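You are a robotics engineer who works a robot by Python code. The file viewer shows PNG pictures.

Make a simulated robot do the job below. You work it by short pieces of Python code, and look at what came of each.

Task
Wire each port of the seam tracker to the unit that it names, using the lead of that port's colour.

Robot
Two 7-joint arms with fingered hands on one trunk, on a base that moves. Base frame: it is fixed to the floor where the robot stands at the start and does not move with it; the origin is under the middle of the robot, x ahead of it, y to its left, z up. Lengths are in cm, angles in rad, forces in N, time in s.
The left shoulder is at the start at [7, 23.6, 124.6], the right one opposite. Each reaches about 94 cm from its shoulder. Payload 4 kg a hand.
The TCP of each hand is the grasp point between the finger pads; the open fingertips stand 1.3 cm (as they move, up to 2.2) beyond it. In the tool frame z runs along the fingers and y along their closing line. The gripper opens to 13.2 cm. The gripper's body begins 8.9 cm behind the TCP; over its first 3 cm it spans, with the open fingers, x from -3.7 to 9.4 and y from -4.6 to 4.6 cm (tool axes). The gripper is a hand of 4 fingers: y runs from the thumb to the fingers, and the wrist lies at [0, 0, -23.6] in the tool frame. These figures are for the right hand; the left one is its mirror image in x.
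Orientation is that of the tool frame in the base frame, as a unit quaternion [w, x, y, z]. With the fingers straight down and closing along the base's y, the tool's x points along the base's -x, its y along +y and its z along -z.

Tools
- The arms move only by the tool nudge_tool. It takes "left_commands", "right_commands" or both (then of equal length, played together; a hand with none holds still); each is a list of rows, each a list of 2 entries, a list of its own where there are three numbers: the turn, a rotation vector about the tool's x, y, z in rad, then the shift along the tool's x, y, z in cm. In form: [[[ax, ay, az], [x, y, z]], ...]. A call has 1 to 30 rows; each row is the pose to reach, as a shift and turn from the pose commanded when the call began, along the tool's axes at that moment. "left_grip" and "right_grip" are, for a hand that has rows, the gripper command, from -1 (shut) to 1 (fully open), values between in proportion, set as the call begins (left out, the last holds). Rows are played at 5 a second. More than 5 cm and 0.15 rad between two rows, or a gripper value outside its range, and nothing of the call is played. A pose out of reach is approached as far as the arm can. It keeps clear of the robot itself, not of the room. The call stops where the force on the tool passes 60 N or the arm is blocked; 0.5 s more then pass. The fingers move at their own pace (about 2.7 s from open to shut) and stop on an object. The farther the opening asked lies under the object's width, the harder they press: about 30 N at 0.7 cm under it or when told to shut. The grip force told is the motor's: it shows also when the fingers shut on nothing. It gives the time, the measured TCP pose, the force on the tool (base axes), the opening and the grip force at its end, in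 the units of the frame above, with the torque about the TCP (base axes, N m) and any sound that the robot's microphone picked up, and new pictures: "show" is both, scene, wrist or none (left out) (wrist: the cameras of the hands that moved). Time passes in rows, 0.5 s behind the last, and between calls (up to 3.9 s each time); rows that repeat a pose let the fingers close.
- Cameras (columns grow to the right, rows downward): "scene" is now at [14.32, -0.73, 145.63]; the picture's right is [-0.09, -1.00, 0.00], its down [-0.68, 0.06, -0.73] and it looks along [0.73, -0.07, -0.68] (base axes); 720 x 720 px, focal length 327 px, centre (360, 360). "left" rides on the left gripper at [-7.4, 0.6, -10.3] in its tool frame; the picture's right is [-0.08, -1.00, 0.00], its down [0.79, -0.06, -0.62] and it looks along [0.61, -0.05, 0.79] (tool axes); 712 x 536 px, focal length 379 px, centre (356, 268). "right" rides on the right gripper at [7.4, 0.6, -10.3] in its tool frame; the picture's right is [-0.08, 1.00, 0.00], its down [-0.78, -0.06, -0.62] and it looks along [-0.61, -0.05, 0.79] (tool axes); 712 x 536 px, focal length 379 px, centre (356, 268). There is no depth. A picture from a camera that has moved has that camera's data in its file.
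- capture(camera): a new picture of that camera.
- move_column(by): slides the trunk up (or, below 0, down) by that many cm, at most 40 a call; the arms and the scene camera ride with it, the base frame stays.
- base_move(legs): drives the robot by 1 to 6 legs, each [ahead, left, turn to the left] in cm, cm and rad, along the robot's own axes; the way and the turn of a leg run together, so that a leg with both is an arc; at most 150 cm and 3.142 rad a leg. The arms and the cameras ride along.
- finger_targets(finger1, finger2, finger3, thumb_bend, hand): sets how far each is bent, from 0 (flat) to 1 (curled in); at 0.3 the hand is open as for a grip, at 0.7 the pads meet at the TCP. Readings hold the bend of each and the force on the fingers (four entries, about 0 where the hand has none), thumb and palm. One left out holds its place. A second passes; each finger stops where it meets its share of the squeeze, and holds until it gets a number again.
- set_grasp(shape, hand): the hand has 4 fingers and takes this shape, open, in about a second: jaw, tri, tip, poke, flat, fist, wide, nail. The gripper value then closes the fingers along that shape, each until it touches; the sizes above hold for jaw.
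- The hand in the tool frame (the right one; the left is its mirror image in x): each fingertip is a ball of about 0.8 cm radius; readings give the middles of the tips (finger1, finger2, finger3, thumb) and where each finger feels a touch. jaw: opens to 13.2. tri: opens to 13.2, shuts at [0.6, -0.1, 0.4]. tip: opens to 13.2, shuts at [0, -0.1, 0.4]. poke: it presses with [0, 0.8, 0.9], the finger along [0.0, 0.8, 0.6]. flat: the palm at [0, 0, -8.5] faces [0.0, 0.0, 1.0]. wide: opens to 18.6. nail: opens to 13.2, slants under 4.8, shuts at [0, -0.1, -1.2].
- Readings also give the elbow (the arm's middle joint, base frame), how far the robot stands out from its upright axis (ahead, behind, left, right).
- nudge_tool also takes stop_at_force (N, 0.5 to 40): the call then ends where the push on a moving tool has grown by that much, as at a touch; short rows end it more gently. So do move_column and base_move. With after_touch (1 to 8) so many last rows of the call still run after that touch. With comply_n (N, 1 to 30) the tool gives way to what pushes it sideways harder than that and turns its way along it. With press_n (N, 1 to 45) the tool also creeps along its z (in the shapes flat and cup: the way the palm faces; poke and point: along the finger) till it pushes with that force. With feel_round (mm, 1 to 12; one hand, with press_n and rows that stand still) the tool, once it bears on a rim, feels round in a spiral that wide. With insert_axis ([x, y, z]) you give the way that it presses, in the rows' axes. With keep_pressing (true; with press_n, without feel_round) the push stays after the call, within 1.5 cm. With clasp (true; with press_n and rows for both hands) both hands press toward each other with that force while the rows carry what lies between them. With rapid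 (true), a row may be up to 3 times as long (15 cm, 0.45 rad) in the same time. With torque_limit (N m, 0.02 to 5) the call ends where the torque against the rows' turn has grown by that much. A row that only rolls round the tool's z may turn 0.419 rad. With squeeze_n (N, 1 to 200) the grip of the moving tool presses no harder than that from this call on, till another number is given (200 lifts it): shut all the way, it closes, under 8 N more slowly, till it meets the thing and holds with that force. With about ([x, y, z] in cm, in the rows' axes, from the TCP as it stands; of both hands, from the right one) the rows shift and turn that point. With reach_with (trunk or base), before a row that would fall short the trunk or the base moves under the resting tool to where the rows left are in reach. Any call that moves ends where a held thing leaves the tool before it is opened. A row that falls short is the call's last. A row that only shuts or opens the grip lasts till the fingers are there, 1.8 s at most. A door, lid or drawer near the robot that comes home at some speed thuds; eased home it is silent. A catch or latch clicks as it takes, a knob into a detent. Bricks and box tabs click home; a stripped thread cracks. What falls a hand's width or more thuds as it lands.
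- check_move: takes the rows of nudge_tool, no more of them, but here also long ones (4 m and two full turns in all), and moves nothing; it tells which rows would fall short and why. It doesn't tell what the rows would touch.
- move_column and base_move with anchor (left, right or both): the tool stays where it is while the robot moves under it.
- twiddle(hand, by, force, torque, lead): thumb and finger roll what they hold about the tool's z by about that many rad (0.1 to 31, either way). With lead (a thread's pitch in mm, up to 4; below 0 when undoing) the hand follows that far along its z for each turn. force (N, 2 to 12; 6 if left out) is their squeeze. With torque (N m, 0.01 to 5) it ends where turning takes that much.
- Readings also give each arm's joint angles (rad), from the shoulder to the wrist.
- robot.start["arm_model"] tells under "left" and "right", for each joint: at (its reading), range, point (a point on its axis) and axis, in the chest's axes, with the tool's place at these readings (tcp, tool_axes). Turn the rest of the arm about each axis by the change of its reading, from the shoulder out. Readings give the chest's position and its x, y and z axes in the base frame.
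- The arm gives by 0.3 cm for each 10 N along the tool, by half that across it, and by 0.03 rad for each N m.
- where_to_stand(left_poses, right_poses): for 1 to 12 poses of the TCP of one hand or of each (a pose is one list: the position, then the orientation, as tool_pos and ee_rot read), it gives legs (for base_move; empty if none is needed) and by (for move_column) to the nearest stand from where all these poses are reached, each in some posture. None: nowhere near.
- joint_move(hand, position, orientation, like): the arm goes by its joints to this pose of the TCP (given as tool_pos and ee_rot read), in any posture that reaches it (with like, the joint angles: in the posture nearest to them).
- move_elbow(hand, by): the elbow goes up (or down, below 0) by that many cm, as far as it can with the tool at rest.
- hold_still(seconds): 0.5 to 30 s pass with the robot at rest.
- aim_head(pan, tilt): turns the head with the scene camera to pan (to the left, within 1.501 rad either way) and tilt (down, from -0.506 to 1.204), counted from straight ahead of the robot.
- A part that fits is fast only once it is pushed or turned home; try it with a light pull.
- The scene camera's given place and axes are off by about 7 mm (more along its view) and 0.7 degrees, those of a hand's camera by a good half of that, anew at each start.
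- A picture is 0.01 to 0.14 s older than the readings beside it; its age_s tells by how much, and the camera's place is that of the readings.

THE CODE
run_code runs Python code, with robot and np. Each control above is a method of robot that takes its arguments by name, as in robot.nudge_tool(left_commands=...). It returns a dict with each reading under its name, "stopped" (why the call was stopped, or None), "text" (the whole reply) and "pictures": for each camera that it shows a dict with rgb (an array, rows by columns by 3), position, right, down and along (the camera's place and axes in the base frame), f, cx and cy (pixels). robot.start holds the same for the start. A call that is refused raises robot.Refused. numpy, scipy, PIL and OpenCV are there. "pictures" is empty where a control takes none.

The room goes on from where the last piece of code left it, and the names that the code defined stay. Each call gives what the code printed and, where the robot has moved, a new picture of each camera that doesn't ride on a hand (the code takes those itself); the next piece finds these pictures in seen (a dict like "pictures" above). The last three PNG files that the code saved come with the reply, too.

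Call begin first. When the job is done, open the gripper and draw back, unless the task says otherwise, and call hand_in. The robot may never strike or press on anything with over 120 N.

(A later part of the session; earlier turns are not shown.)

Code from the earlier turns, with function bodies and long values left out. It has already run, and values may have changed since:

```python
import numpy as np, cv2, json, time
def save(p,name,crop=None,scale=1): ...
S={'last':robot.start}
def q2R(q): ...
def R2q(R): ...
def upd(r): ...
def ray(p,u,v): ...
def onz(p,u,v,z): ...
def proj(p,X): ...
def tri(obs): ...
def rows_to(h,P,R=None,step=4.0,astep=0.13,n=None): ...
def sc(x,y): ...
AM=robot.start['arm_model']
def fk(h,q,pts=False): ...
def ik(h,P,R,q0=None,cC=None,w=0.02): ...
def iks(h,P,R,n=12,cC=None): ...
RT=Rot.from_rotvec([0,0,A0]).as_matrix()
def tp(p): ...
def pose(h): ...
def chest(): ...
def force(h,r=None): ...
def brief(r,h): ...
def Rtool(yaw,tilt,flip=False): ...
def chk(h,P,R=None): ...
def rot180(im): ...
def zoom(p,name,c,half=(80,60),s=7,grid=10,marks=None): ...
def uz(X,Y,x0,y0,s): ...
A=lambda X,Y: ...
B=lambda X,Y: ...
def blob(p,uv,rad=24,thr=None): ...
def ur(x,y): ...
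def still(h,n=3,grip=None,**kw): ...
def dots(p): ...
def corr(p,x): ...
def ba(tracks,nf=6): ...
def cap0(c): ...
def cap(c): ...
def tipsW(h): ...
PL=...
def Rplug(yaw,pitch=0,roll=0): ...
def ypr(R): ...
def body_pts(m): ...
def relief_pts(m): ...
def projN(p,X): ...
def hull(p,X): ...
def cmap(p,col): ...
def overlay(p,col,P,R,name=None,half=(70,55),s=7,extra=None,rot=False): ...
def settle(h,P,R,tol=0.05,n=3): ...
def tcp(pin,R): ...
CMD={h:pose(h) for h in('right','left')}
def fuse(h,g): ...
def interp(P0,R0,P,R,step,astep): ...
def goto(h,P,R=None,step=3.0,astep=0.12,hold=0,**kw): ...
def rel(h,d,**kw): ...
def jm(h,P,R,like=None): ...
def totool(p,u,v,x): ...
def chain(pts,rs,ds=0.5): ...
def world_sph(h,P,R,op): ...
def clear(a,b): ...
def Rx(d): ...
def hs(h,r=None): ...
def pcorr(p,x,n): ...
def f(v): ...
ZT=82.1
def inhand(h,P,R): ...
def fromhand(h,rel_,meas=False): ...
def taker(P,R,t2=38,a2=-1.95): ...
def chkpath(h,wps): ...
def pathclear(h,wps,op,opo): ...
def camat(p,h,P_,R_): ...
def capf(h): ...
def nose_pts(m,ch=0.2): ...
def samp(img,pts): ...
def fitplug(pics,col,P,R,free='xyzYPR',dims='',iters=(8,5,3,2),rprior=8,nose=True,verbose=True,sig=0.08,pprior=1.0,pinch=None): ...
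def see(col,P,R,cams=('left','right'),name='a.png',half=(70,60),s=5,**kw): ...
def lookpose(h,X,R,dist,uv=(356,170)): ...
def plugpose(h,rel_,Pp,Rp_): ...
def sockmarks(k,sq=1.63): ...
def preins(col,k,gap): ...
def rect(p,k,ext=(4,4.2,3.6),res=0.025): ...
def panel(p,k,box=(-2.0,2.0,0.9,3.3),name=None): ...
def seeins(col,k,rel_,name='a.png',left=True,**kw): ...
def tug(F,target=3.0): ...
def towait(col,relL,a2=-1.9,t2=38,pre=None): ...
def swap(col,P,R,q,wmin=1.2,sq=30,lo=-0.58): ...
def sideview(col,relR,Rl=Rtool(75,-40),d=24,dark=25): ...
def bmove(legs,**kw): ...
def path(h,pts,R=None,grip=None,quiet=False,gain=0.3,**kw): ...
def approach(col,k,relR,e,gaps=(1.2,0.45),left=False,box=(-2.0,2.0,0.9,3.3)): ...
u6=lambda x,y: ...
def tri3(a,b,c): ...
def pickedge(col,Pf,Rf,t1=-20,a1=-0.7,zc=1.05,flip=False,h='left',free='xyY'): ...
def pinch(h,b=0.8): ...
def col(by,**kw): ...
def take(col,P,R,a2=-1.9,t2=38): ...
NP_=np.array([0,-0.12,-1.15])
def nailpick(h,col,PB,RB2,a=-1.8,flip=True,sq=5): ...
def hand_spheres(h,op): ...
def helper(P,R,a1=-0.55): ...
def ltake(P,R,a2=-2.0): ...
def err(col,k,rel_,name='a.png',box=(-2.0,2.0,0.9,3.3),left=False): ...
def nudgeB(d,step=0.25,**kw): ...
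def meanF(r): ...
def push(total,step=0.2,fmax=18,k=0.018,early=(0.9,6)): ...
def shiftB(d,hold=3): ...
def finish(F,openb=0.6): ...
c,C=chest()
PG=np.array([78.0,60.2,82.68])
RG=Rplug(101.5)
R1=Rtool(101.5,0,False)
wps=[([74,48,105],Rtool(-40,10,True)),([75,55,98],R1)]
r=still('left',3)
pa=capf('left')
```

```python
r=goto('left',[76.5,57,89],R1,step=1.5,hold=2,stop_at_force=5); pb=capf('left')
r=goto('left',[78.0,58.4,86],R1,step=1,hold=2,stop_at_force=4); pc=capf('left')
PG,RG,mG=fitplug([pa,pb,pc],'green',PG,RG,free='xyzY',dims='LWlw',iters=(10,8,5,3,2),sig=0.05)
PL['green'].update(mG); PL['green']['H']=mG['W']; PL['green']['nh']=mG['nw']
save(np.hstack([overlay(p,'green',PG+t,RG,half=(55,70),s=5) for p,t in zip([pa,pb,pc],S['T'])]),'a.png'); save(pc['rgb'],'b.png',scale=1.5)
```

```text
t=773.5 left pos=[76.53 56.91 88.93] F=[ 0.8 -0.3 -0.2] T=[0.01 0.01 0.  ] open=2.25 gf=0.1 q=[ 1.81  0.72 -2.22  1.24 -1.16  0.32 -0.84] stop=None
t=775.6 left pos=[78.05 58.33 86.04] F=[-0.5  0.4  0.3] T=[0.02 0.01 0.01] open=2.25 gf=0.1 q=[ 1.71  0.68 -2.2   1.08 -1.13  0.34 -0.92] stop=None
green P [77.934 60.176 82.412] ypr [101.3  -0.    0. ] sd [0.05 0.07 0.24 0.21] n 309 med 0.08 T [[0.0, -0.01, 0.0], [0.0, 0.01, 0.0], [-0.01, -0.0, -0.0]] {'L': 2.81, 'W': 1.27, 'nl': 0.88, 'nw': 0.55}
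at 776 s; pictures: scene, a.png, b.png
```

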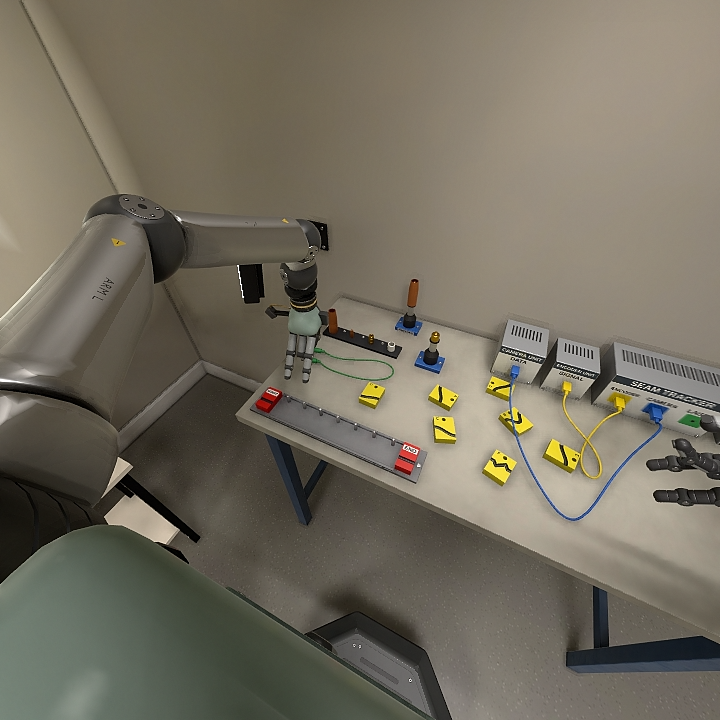

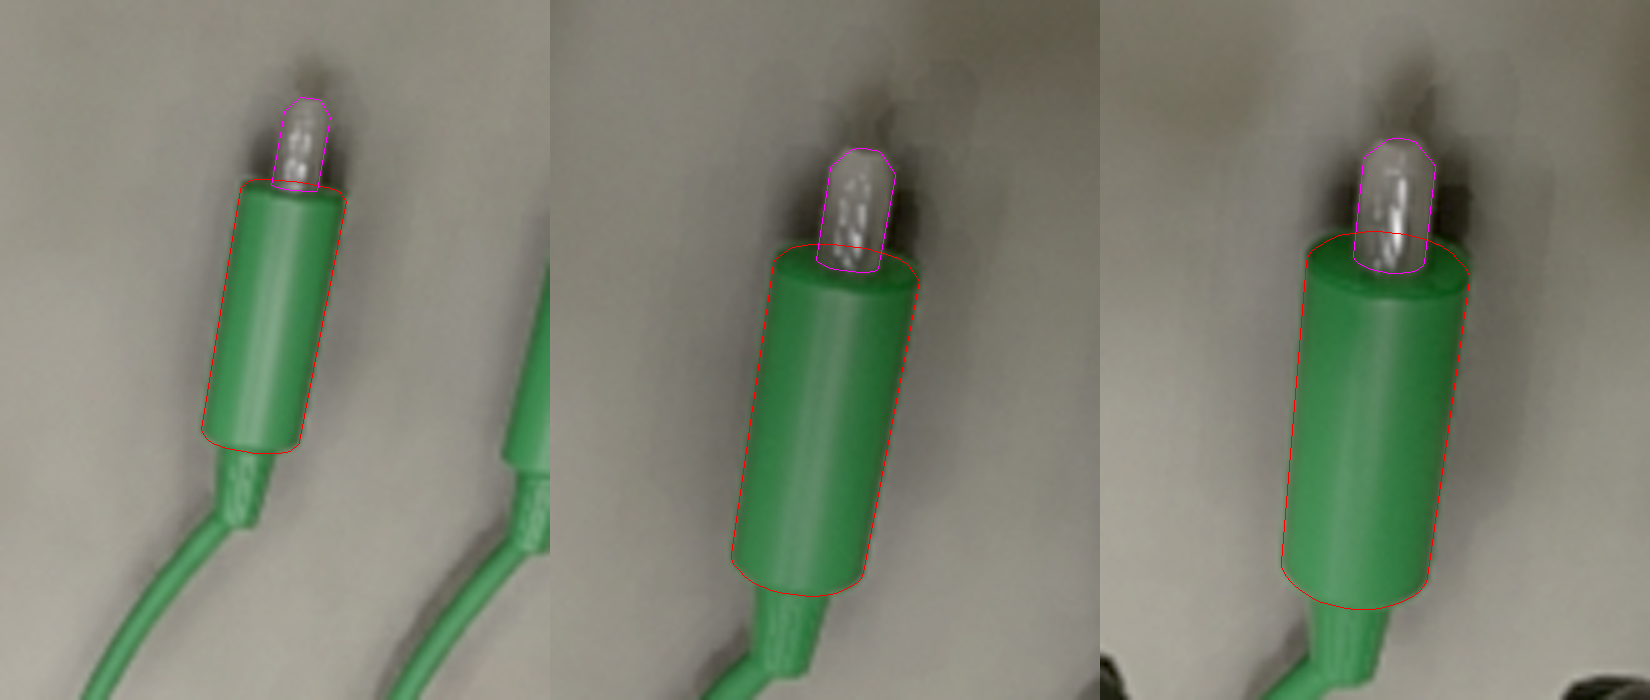

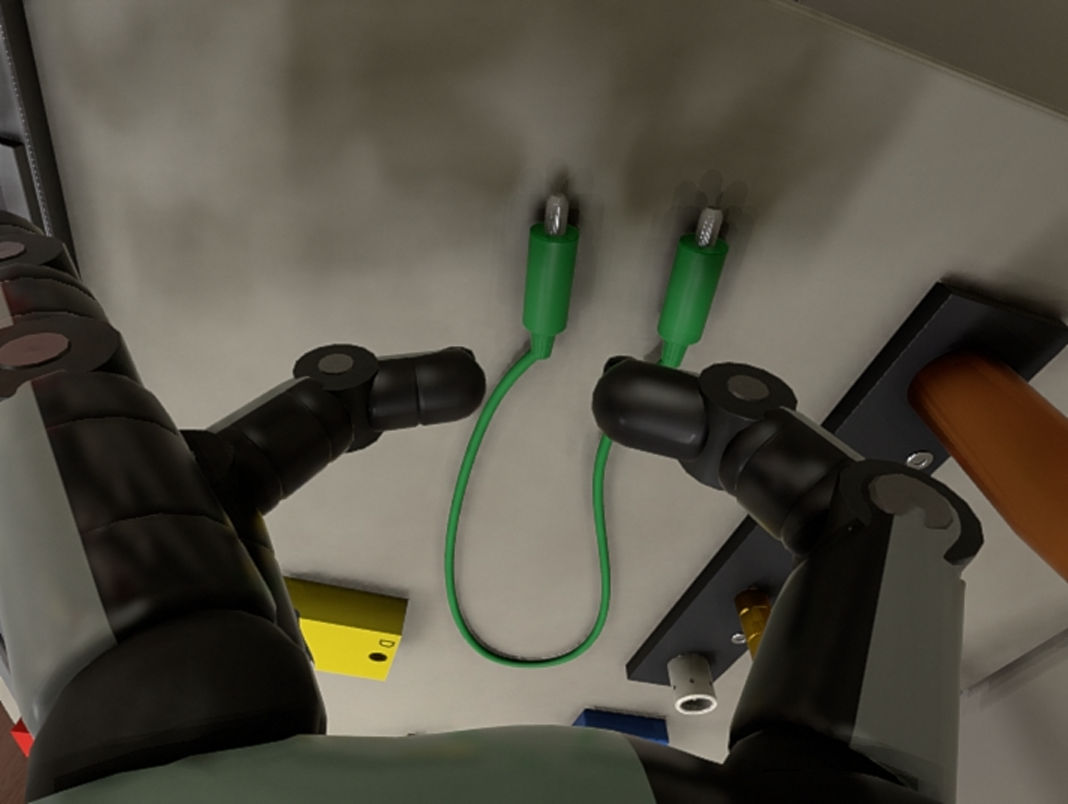

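```python
PG[2]=ZT+0.62
PG,RG,mG=fitplug([pa,pb,pc],'green',PG,RG,free='xyY',dims='LWlw',iters=(8,5,3,2),sig=0.05)
PL['green'].update(mG); PL['green']['H']=mG['W']; PL['green']['nh']=mG['nw']; print(PL['green'])
for uv in [(349,10),(339,200),(327,350)]: print('rack edge',onz(pa,uv[0]/1.6,uv[1]/1.6,ZT))
for uv in [(35,5),(70,260)]: print('rack edge',onz(pc,uv[0]/1.5,uv[1]/1.5,ZT))
print('far plug',onz(pc,703/1.5,245/1.5,ZT+.62),onz(pc,682/1.5,335/1.5,ZT+.62))
print('tile D dot',onz(pc,378/1.5,657/1.5,83.89),onz(pa,511/1.6,471/1.6,83.89))
R1=Rtool(ypr(RG)[0],0,False); G=PG+RG@[-1.5,0,0]; G[2]=ZT+1.0; T_=G-R1@NP_
print([(T_+R1@np.array(t)).round(2) for t in S['last']['left_fingertips']])
```

```text
green P [77.877 60.253 82.72 ] ypr [101.3  -0.    0. ] sd [0.03 0.04 0.2 ] n 308 med 0.11 T [[-0.01, -0.03, 0.0], [-0.0, 0.01, -0.0], [0.01, 0.03, -0.02]] {'L': 2.79, 'W': 1.24, 'nl': 0.87, 'nw': 0.54}
{'L': np.float64(2.7873831154957918), 'W': np.float64(1.2416084309915811), 'H': np.float64(1.2416084309915811), 'nl': np.float64(0.8692778228252372), 'nw': np.float64(0.5360694594706602), 'nh': np.float64(0.5360694594706602), 'r': 0.08, 'round': True}
rack edge [65.699 58.155 82.1  ]
rack edge [65.708 51.153 82.1  ]
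rack edge [65.519 43.346 82.1  ]
rack edge [66.067 61.646 82.1  ]
rack edge [65.584 55.571 82.1  ]
far plug [81.654 60.98  82.72 ] [82.304 58.376 82.72 ]
tile D dot [76.077 39.957 83.89 ] [76.049 39.542 83.89 ]
[array([67.69, 59.05, 83.  ]), array([76.21, 58.38, 83.02]), array([68.47, 54.53, 83.13]), array([80.08, 59.22, 83.3 ])]
at 776 s; pictures: none, as the robot has not moved
```

```python
relG=nailpick('left','green',PG,RG,a=-1.5,flip=False,sq=6)
```

```text
t=777.9 left pos=[78.22 58.83 82.82] F=[ 0.  -0.6  0.5] T=[-0.    0.01  0.05] open=2.25 gf=0.0 q=[ 1.64  0.66 -2.2   1.02 -1.07  0.34 -0.93] stop=None
t=779.5 left pos=[78.13 58.87 82.48] F=[-0.9  0.6  0.6] T=[-0.03 -0.06  0.  ] open=2.21 gf=0.1 q=[ 1.63  0.66 -2.2   1.02 -1.07  0.34 -0.93] stop=stopped in row 5 (left hand): the force on the tool changed by as much as was asked; the commanded pose now lies on the row's line, as far along as the tool got
left nail open 2.21 gf 0.1 bend [0.02, 0.69, 0.01, 0.52] ff [0.0, 0.1, 0.0, 0.0, 0.9, 0.0] tips [[-2.32, 10.1, -1.05], [0.01, 1.88, -1.07], [2.27, 10.23, -1.18], [-0.05, -2.03, -1.2]]
left nail open 2.26 gf 0.1 bend [0.02, 0.69, 0.01, 0.52] ff [0.0, 0.0, 0.1, 0.0, 2.5, 0.0] tips [[-2.32, 10.1, -1.05], [0.01, 1.88, -1.07], [2.27, 10.23, -1.18], [-0.01, -2.12, -1.32]]
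t=780.5 left pos=[78.13 58.87 82.43] F=[ 0.5 -0.2  2.3] T=[ 0.03 -0.1   0.02] open=2.26 gf=0.1 q=[ 1.63  0.66 -2.2   1.02 -1.06  0.33 -0.93] stop=None
left nail open 0.45 gf 6.2 bend [0.15, 0.74, 0.18, 0.89] ff [0.5, 5.1, 2.5, 0.1, 5.0, 0.0] tips [[-2.32, 8.88, -0.03], [-0.01, 0.96, -1.01], [2.27, 8.54, 0.0], [-0.05, -1.5, -1.19]]
t=784.2 left pos=[78.06 58.71 82.48] F=[-1.5 -0.8  3.4] T=[-0.11  0.25  0.01] open=0.45 gf=6.2 q=[ 1.63  0.65 -2.2   1.01 -1.08  0.35 -0.94] stop=None
t=785.2 left pos=[78.17 58.87 83.19] F=[ 0.9 -1.4  0. ] T=[ 0.01  0.   -0.01] open=0.0 gf=5.6 q=[ 1.65  0.66 -2.19  1.03 -1.08  0.33 -0.93] stop=stopped in row 3 (left hand): the held thing left the tool; the commanded pose is now the measured one
left nail open 0.0 gf 5.6 bend [0.2, 0.77, 0.26, 0.9] ff [0.1, 0.0, 0.1, 0.0, 0.0, 0.1] tips [[-2.27, 8.57, 0.09], [0.04, 0.36, -1.3], [2.32, 7.81, 0.3], [0.0, -0.96, -1.33]]
at 785 s; pictures: scene, a.png
```

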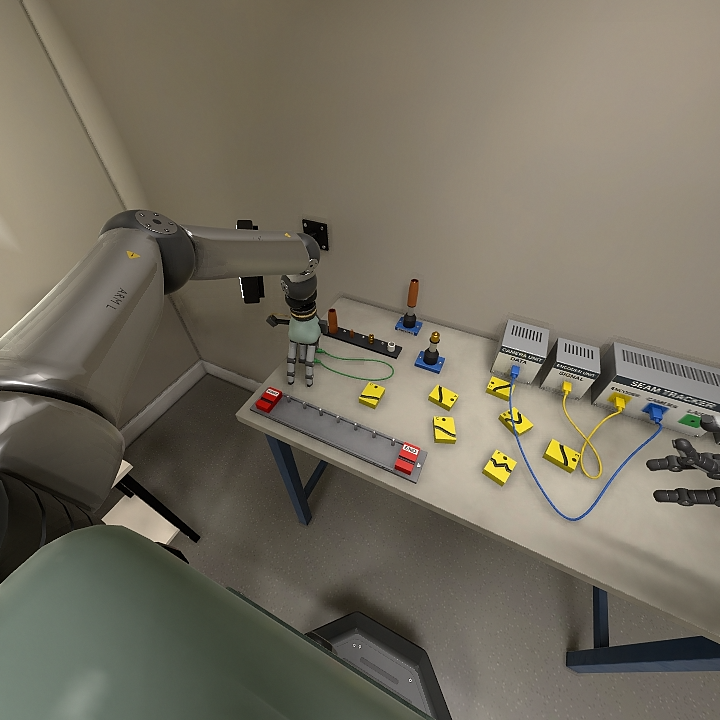

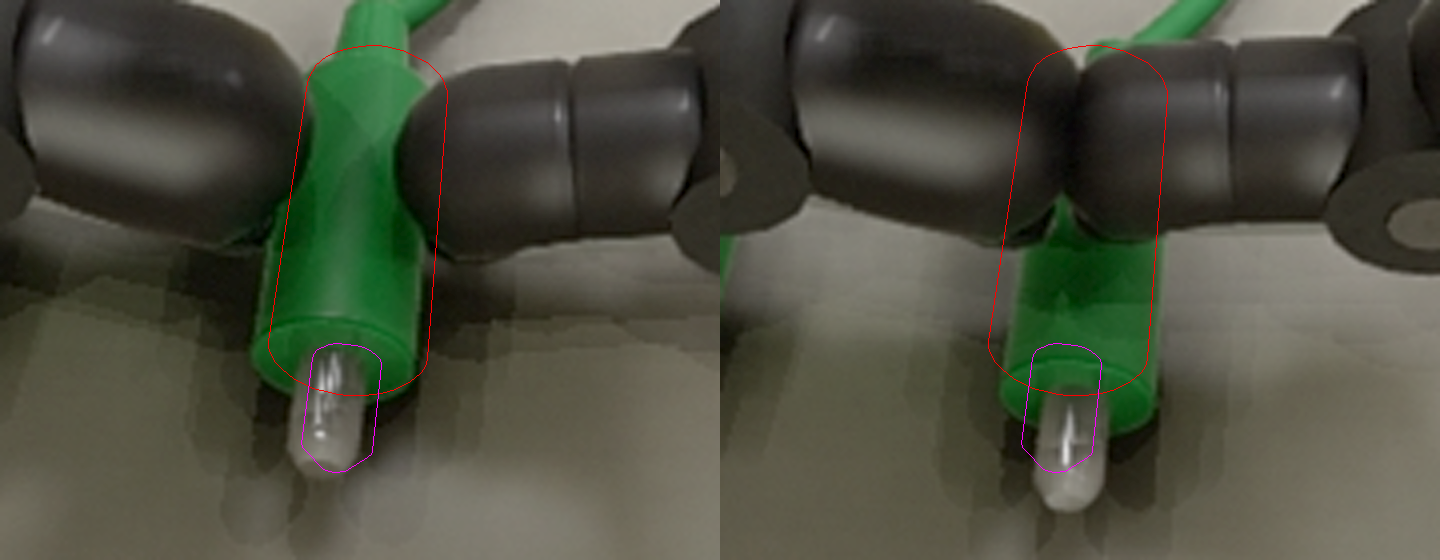

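```python
R1=Rtool(101.3,0,False)
r=goto('left',[78.0,58.8,86.5],R1,step=0.8)
r=still('left',6,-0.66); hs('left')
pc=capf('left')
PG,RG,_=fitplug([pc],'green',PG,RG,free='xyY',iters=(12,8,5,3,2),sig=0.01)
PF,RF,_=fitplug([pc],'green',[81.65,60.98,82.72],Rplug(103),free='xyY',iters=(12,8,5,3,2),sig=0.01)
save(pc['rgb'],'b.png',scale=1.5)
p0=pb
for uv in [(520,0),(710,80)]: print('edge?',onz(pc,*uv,ZT))
s=cap('scene'); 
print([onz(s,*uv,ZT).round(1) for uv in [(236,415),(343,293)]])
```

```text
t=786.7 left pos=[78.   58.74 86.49] F=[-0.2 -0.1  0.5] T=[-0.    0.02 -0.01] open=0.0 gf=6.4 q=[ 1.71  0.69 -2.18  1.09 -1.14  0.33 -0.93] stop=None
left nail open 2.17 gf 0.1 bend [0.0, 0.69, 0.0, 0.52] ff [0.0, 0.0, 0.1, 0.0, 0.0, 0.0] tips [[-2.31, 10.28, -1.2], [-0.09, 1.89, -1.13], [2.26, 10.27, -1.28], [-0.01, -2.12, -1.22]]
green P [77.952 60.398 82.72 ] ypr [101.1  -0.    0. ] sd [0.01 0.02 0.31] n 107 med 0.12 T [[0.0, 0.0, -0.0]] {}
green P [81.671 61.188 82.72 ] ypr [101.3  -0.    0. ] sd [0.01 0.02 0.32] n 108 med 0.09 T [[0.0, 0.0, -0.0]] {}
edge? [81.194 66.508 82.1  ]
edge? [89.058 66.314 82.1  ]
[array([55.2, 66.5, 82.1]), array([109.8,  66.9,  82.1])]
at 789 s; pictures: scene, b.png
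```

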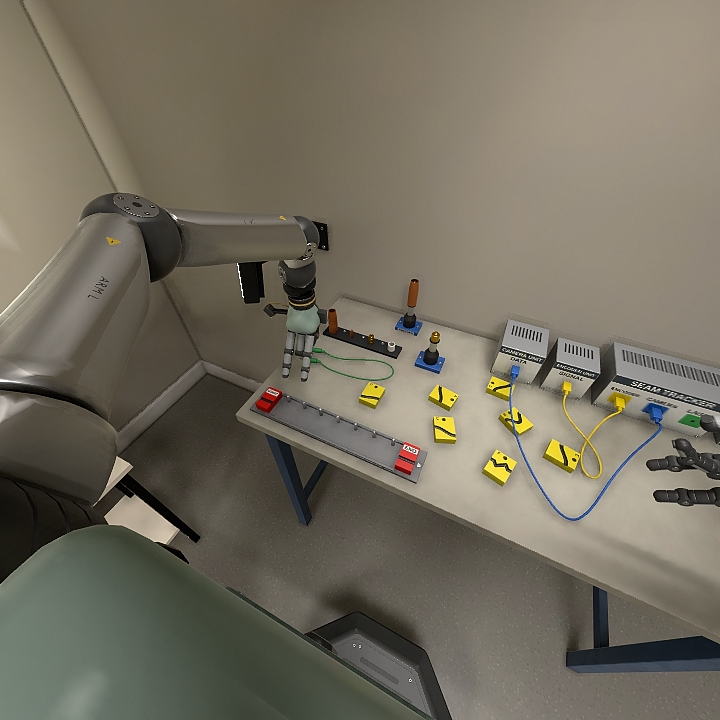

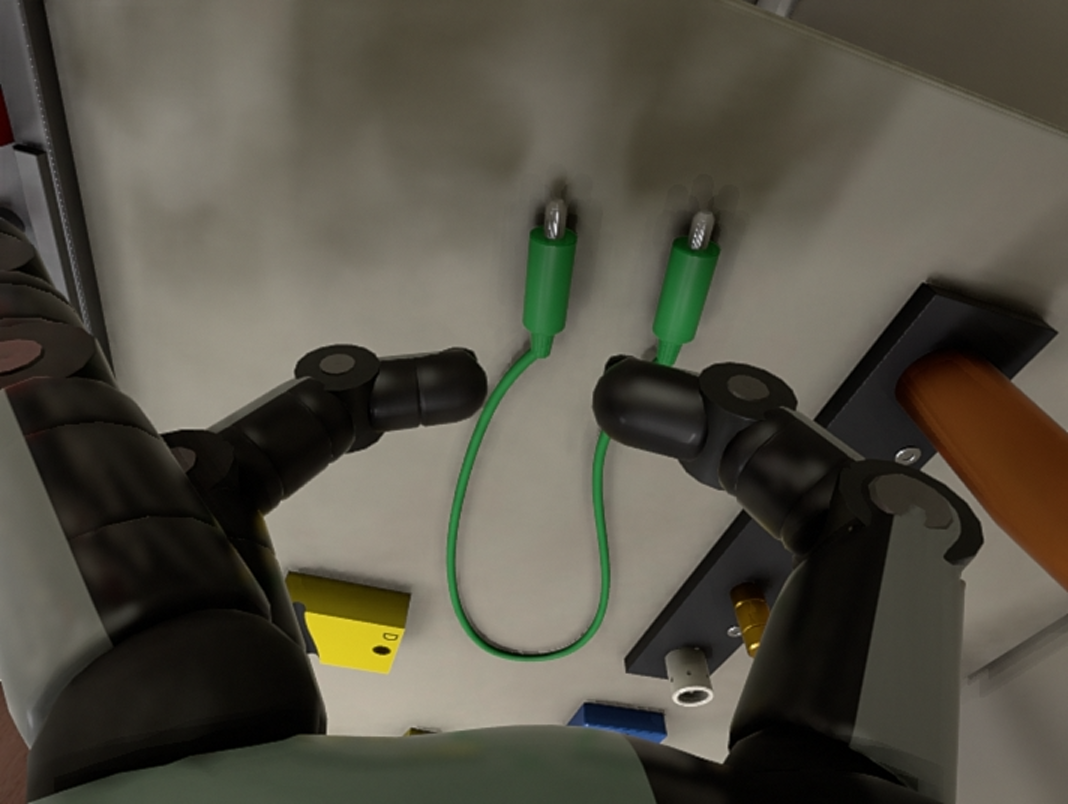

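```python
G=PG+RG@[-1.5,0,0]; G[2]=ZT+1.0; T_=G-R1@NP_
r=goto('left',[T_[0],T_[1],83.2],R1,step=0.6)
r=goto('left',[T_[0],T_[1],82.3],R1,step=0.1,stop_at_force=2); print(r.get('left_touch'))
r=still('left',12,-1,squeeze_n=4); hs('left'); brief(r,'left'); print(r.get('left_touch'))
a_=rot180(capf('left')['rgb'])
r=goto('left',CMD['left'][0]+[-0.3,-5.2,0],step=0.3,gain=0,stop_at_force=10); hs('left')
b_=rot180(capf('left')['rgb']); save(np.hstack([a_,b_]),'a.png')
```

```text
t=791.0 left pos=[78.06 58.77 83.21] F=[0.1 0.  0.7] T=[-0.03  0.    0.01] open=2.17 gf=0.1 q=[ 1.64  0.67 -2.18  1.04 -1.09  0.32 -0.93] stop=None
t=793.6 left pos=[78.19 58.91 82.62] F=[ 0.5 -0.   0.4] T=[-0.01  0.01 -0.02] open=2.17 gf=0.0 q=[ 1.62  0.66 -2.18  1.02 -1.08  0.33 -0.94] stop=stopped in row 10 (left hand): the force on the tool changed by as much as was asked; the commanded pose now lies on the row's line, as far along as the tool got
[None, None, None, [0.02, -4.01, -0.7]]
left nail open 0.49 gf 3.7 bend [0.13, 0.74, 0.17, 0.89] ff [0.1, 3.5, 0.5, 0.0, 3.4, 0.0] tips [[-2.34, 9.03, -0.2], [-0.02, 0.92, -1.12], [2.31, 8.79, -0.12], [0.04, -1.47, -1.23]]
t=796.9 left pos=[77.99 58.74 82.47] F=[-0.9 -0.2  2.1] T=[-0.04  0.05  0.  ] open=0.49 gf=3.7 q=[ 1.62  0.65 -2.19  1.01 -1.08  0.34 -0.95] stop=None
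[None, [-0.1, 0.4, -0.19], [2.34, 8.76, 0.57], [-0.04, -0.76, -0.28]]
t=800.8 left pos=[77.83 53.45 82.61] F=[0.7 1.6 2.1] T=[-0.02  0.04 -0.02] open=0.49 gf=4.0 q=[ 1.62  0.63 -2.13  1.11 -1.1   0.27 -0.84] stop=None
left nail open 0.49 gf 4.0 bend [0.13, 0.74, 0.17, 0.89] ff [0.0, 3.1, 0.7, 0.0, 3.5, 0.0] tips [[-2.34, 9.03, -0.2], [-0.02, 0.92, -1.12], [2.26, 8.7, -0.07], [-0.01, -1.47, -1.25]]
at 801 s; pictures: scene, a.png
```

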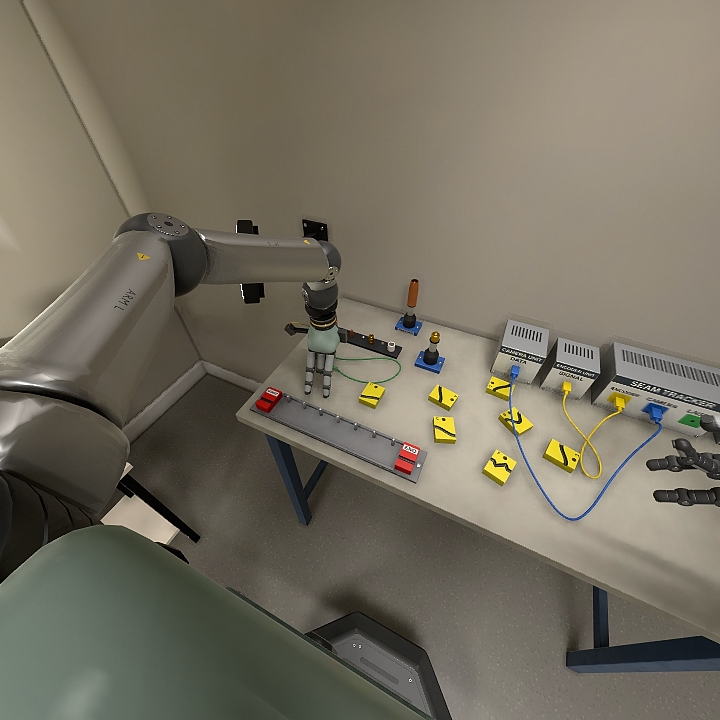

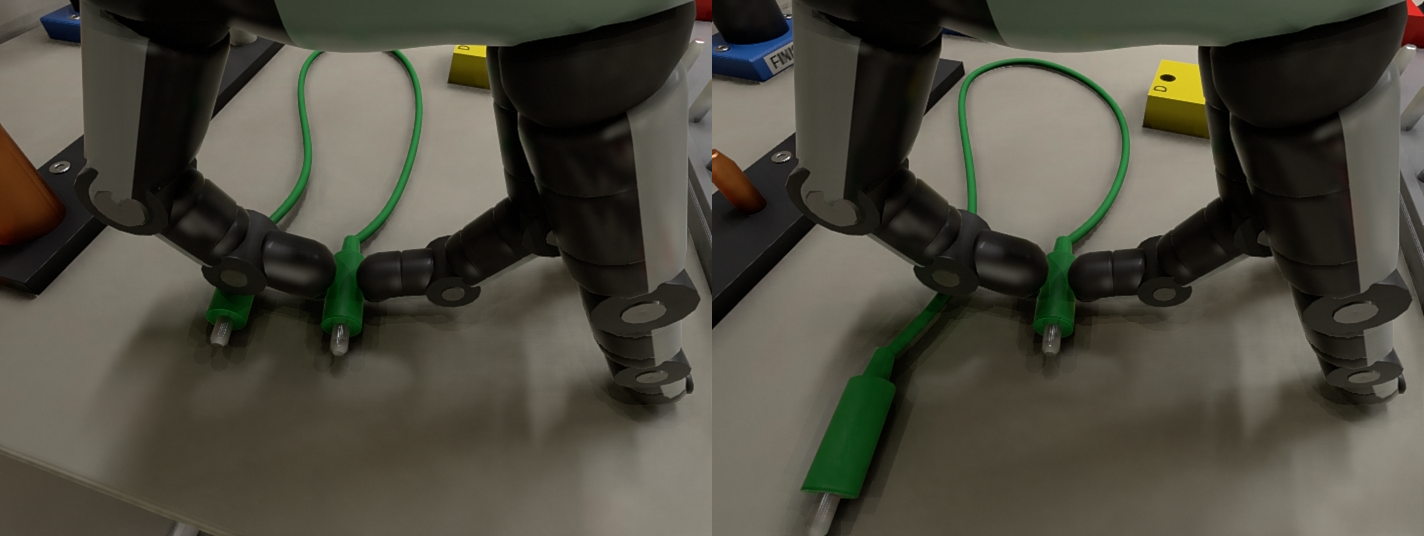

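```python
r=still('left',6,-0.66); hs('left')
r=goto('left',CMD['left'][0]+[0,0,3.2],step=0.8,hold=2)
pc=capf('left')
PG,RG,_=fitplug([pc],'green',PG+[-0.3,-5.4,0],RG,free='xyY',iters=(16,12,8,5,3,2),sig=0.01)
overlay(pc,'green',PG,RG,name='a.png',half=(90,80),s=5); save(pc['rgb'],'b.png',scale=1.5)
```

```text
left nail open 2.23 gf 0.1 bend [0.02, 0.69, 0.03, 0.52] ff [0.0, 0.0, 0.0, 0.0, 0.1, 0.0] tips [[-2.33, 10.21, -1.24], [-0.03, 1.91, -1.13], [2.31, 9.91, -0.87], [0.0, -2.16, -1.35]]
t=804.9 left pos=[77.84 53.58 85.79] F=[-0.4  0.2  0.7] T=[-0.03 -0.03 -0.01] open=2.23 gf=0.1 q=[ 1.68  0.65 -2.12  1.16 -1.16  0.27 -0.84] stop=None
green P [77.845 55.207 82.72 ] ypr [98.9 -0.   0. ] sd [0.01 0.02 0.3 ] n 110 med 0.11 T [[0.0, 0.0, -0.0]] {}
at 805 s; pictures: scene, a.png, b.png
```

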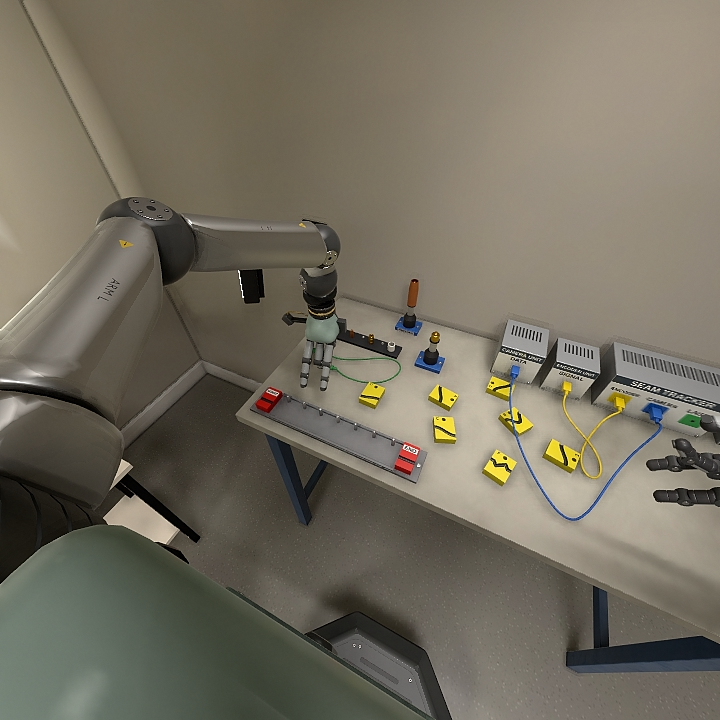

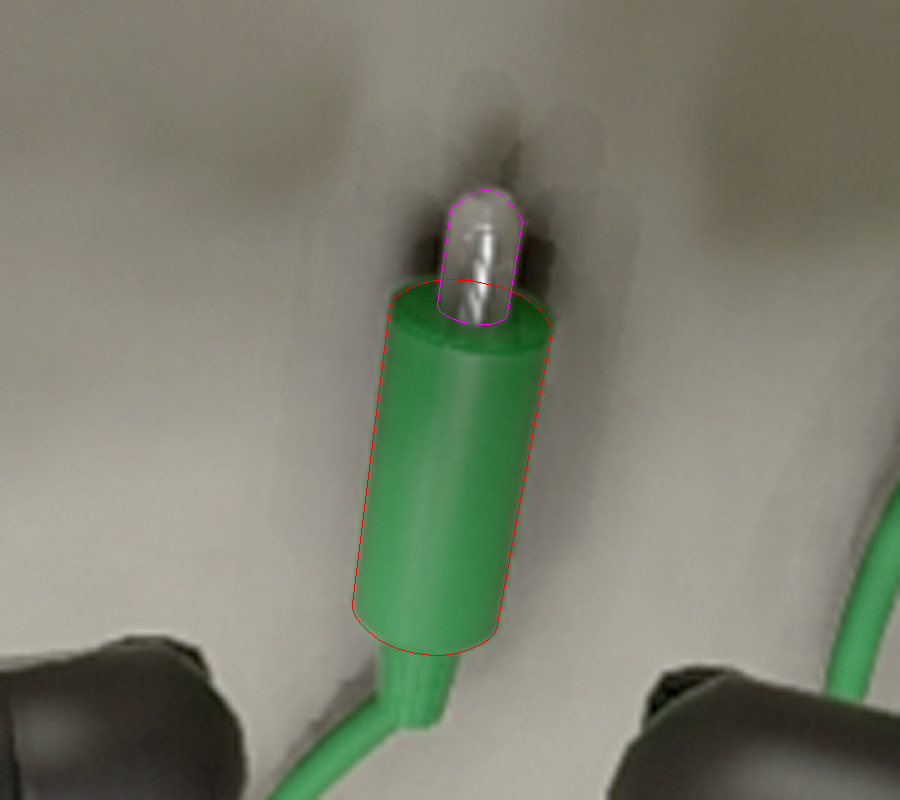

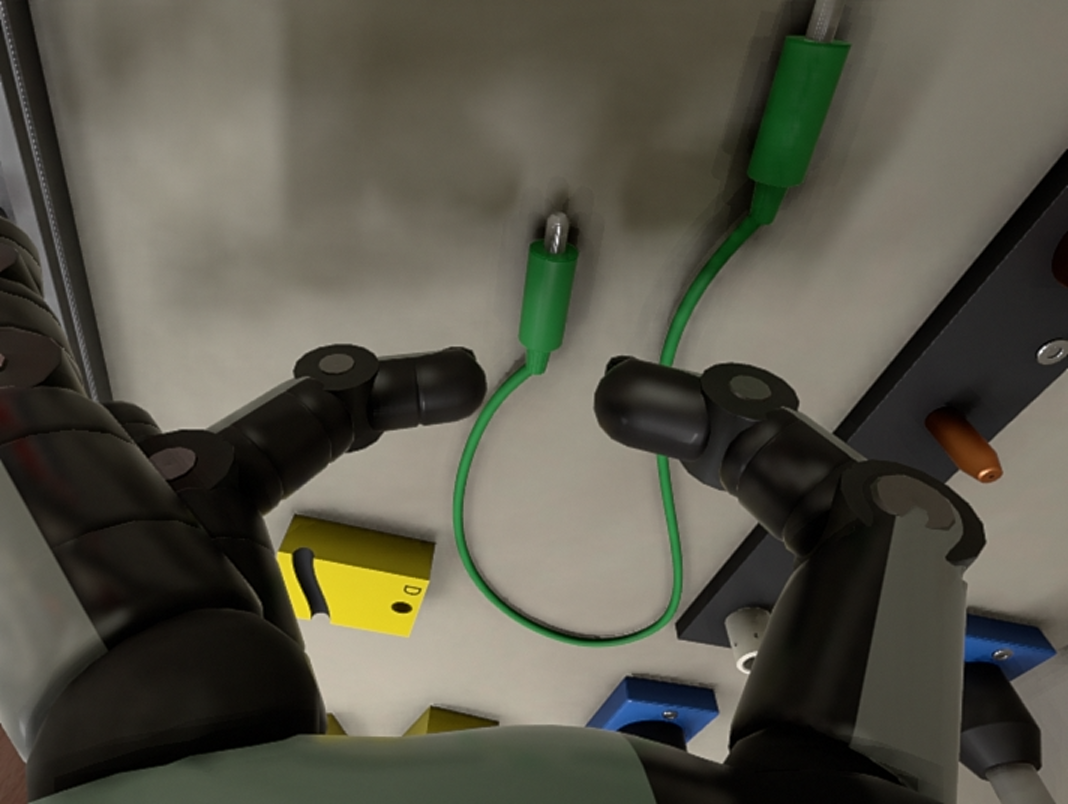

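```python
R1=Rtool(ypr(RG)[0],0,False); G=PG+RG@[-1.5,0.1,0]; G[2]=ZT+1.0; T_=G-R1@NP_
r=goto('left',T_+[0,0,0.9],R1,step=0.5,hold=1)
r=goto('left',T_-[0,0,0.3],R1,step=0.1,stop_at_force=2.5); hs('left'); print(r['left_touch'])
r=still('left',4,press_n=4); hs('left'); brief(r,'left'); print(r['left_touch'])
if pose('left')[0][2]<82.25:
    r=still('left',12,-1,squeeze_n=6,press_n=4); hs('left'); brief(r,'left'); print(r['left_touch']); CMD['left']=pose('left')
    relG=inhand('left',PG,RG)
overlay(capf('left'),'green',PG,RG,half=(120,90),s=4,rot=True,name='a.png');
```

```text
t=806.7 left pos=[77.82 53.53 82.69] F=[ 0.4  0.4 -0.5] T=[-0.01 -0.01 -0.01] open=2.23 gf=0.0 q=[ 1.63  0.64 -2.13  1.13 -1.1   0.26 -0.87] stop=None
t=809.9 left pos=[77.72 53.7  81.72] F=[-0.1 -0.3  0.6] T=[ 0.01 -0.03  0.  ] open=2.28 gf=0.1 q=[ 1.61  0.62 -2.13  1.1  -1.09  0.26 -0.88] stop=stopped in row 12 (left hand): the force on the tool changed by as much as was asked; the commanded pose now lies on the row's line, as far along as the tool got
left nail open 2.28 gf 0.1 bend [0.02, 0.69, 0.01, 0.52] ff [0.0, 0.0, 0.0, 0.0, 0.0, 0.1] tips [[-2.33, 10.21, -1.24], [-0.03, 1.91, -1.13], [2.3, 10.29, -1.29], [0.0, -2.16, -1.35]]
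Traceback (most recent call last):
  File "code129", line 3, in <module>
    r=goto('left',T_-[0,0,0.3],R1,step=0.1,stop_at_force=2.5); hs('left'); print(r['left_touch'])
                                                                                 ~^^^^^^^^^^^^^^
KeyError: 'left_touch'
at 810 s; pictures: scene
```

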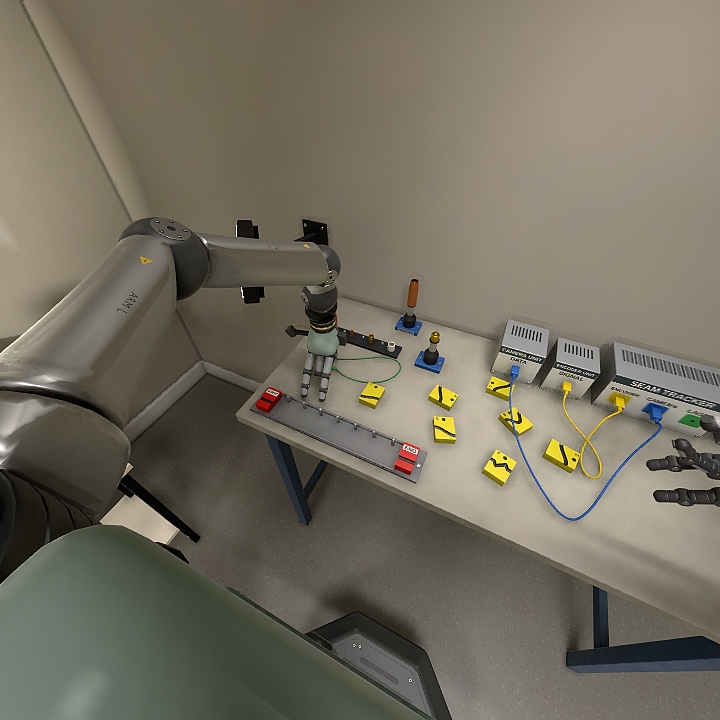

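```python
r=still('left',4,press_n=4); hs('left'); brief(r,'left'); print(r.get('left_touch'))
r=still('left',12,-1,squeeze_n=6,press_n=4); hs('left'); brief(r,'left'); print(r.get('left_touch')); CMD['left']=pose('left')
relG=inhand('left',PG,RG)
a_=overlay(capf('left'),'green',PG,RG,half=(90,70),s=4,rot=True)
r=goto('left',CMD['left'][0]+[0,0,2.4],step=0.6,hold=3); hs('left'); print(r.get('left_touch'))
b_=overlay(capf('left'),'green',*fromhand('left',relG),half=(90,70),s=4,rot=True); save(np.hstack([a_,b_]),'a.png')
```

```text
left nail open 2.33 gf 0.0 bend [0.02, 0.69, 0.01, 0.52] ff [0.0, 1.4, 0.0, 0.0, 1.7, 0.0] tips [[-2.33, 10.21, -1.24], [-0.03, 1.91, -1.13], [2.3, 10.29, -1.29], [0.0, -2.16, -1.35]]
t=811.1 left pos=[77.86 53.6  81.68] F=[-0.3 -0.1  2.9] T=[-0.01 -0.01 -0.01] open=2.33 gf=0.0 q=[ 1.6   0.62 -2.13  1.1  -1.09  0.26 -0.88] stop=None
[None, [-0.05, 1.68, -0.34], None, [0.0, -2.12, -0.38]]
left nail open 0.85 gf 5.6 bend [0.09, 0.73, 0.09, 0.9] ff [3.0, 4.8, 3.0, 0.0, 5.0, 0.1] tips [[-2.27, 9.38, -0.53], [-0.01, 1.15, -1.05], [2.27, 9.37, -0.51], [0.03, -1.51, -1.3]]
t=813.8 left pos=[77.64 53.63 81.94] F=[-2.  -0.7  6.1] T=[-0.06  0.54 -0.01] open=0.85 gf=5.6 q=[ 1.61  0.61 -2.13  1.08 -1.11  0.28 -0.89] stop=None
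[[-2.31, 9.43, 0.07], [0.01, 0.55, -1.02], [2.32, 9.43, 0.13], [-0.03, -0.82, -1.22]]
t=815.5 left pos=[77.67 53.59 84.22] F=[-0.1  1.1  0.1] T=[-0.02 -0.01  0.02] open=0.85 gf=5.7 q=[ 1.65  0.65 -2.12  1.14 -1.13  0.26 -0.88] stop=None
left nail open 0.85 gf 5.7 bend [0.14, 0.73, 0.14, 0.9] ff [0.1, 4.9, 0.0, 0.0, 4.9, 0.0] tips [[-2.39, 8.94, -0.1], [-0.01, 1.15, -1.05], [2.33, 8.84, -0.09], [0.03, -1.51, -1.3]]
[None, [0.0, 0.51, -0.99], None, [0.0, -0.73, -1.14]]
at 816 s; pictures: scene, a.png
```

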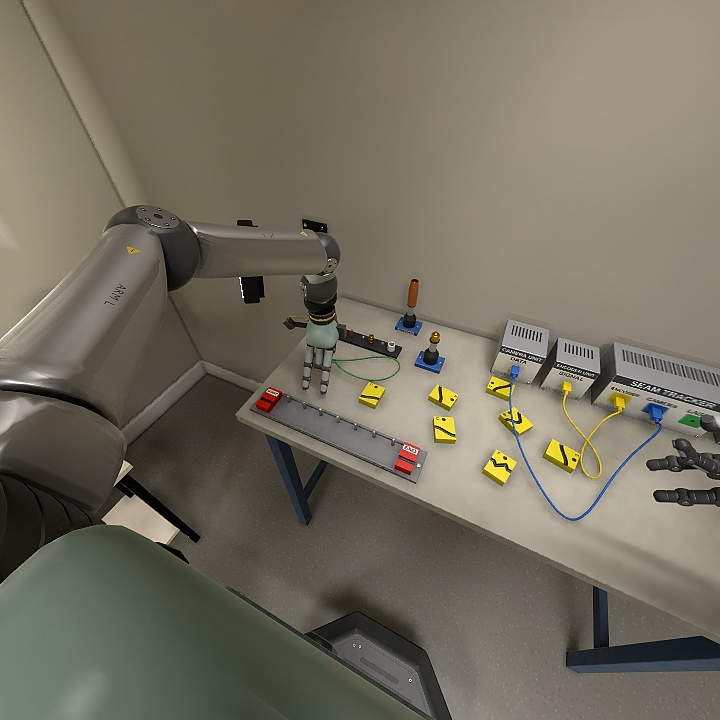

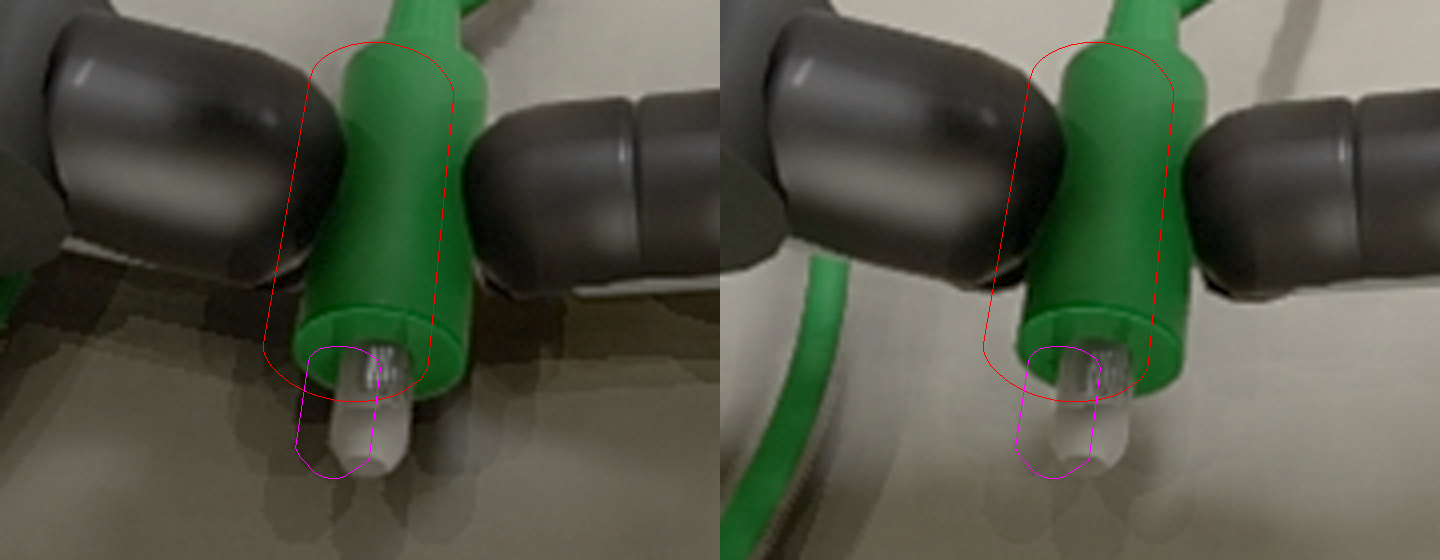

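```python
r=still('left',4,-1,squeeze_n=8); hs('left')
p=capf('left'); P,R=fromhand('left',relG)
P,R,_=fitplug([p],'green',P+[-0.25,0,0.1],R,free='xyY',iters=(10,8,5,3,2),sig=0.01); relG=inhand('left',P,R)
wps=[([77,54,93],Rtool(99,5,False)),([76,54,104],Rtool(90,20,False))]
chkpath('left',wps)
for P_,R_ in wps:
    r=goto('left',P_,R_,step=1.0,astep=0.05); assert not r['stopped']
hs('left'); print(r.get('left_touch'))
overlay(capf('left'),'green',*fromhand('left',relG),half=(120,90),s=4,rot=True,name='a.png')
s=cap('scene'); save(cv2.resize(s['rgb'][220:460,220:480],None,fx=4,fy=4,interpolation=cv2.INTER_CUBIC),'b.png')
```

```text
left nail open 0.82 gf 7.7 bend [0.14, 0.73, 0.14, 0.9] ff [0.0, 6.5, 0.0, 0.0, 6.6, 0.1] tips [[-2.39, 8.94, -0.1], [-0.01, 1.15, -1.05], [2.33, 8.84, -0.09], [0.03, -1.51, -1.3]]
green P [77.567 55.179 85.186] ypr [98.4 -0.  -0.3] sd [0.01 0.02 0.28] n 89 med 0.22 T [[-0.0, -0.0, 0.0]] {}
4 every row is in reach
t=818.7 left pos=[76.97 53.94 92.89] F=[ 0.3 -0.2  0.4] T=[ 0.03 -0.03  0.02] open=0.81 gf=8.3 q=[ 1.82  0.66 -2.1   1.26 -1.32  0.23 -0.83] stop=None
t=821.9 left pos=[ 75.82  53.98 103.89] F=[-0.3 -0.6  0.3] T=[ 0.01 -0.05  0.  ] open=0.81 gf=7.6 q=[ 2.13  0.48 -2.35  1.4  -1.43  0.31 -0.84] stop=None
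left nail open 0.81 gf 7.6 bend [0.14, 0.73, 0.14, 0.9] ff [0.1, 6.4, 0.1, 0.0, 6.5, 0.0] tips [[-2.39, 8.94, -0.1], [-0.01, 1.15, -1.05], [2.33, 8.84, -0.09], [0.03, -1.51, -1.3]]
[None, [-0.05, 0.55, -1.02], None, [-0.04, -0.62, -1.21]]
at 823 s; pictures: scene, a.png, b.png
```

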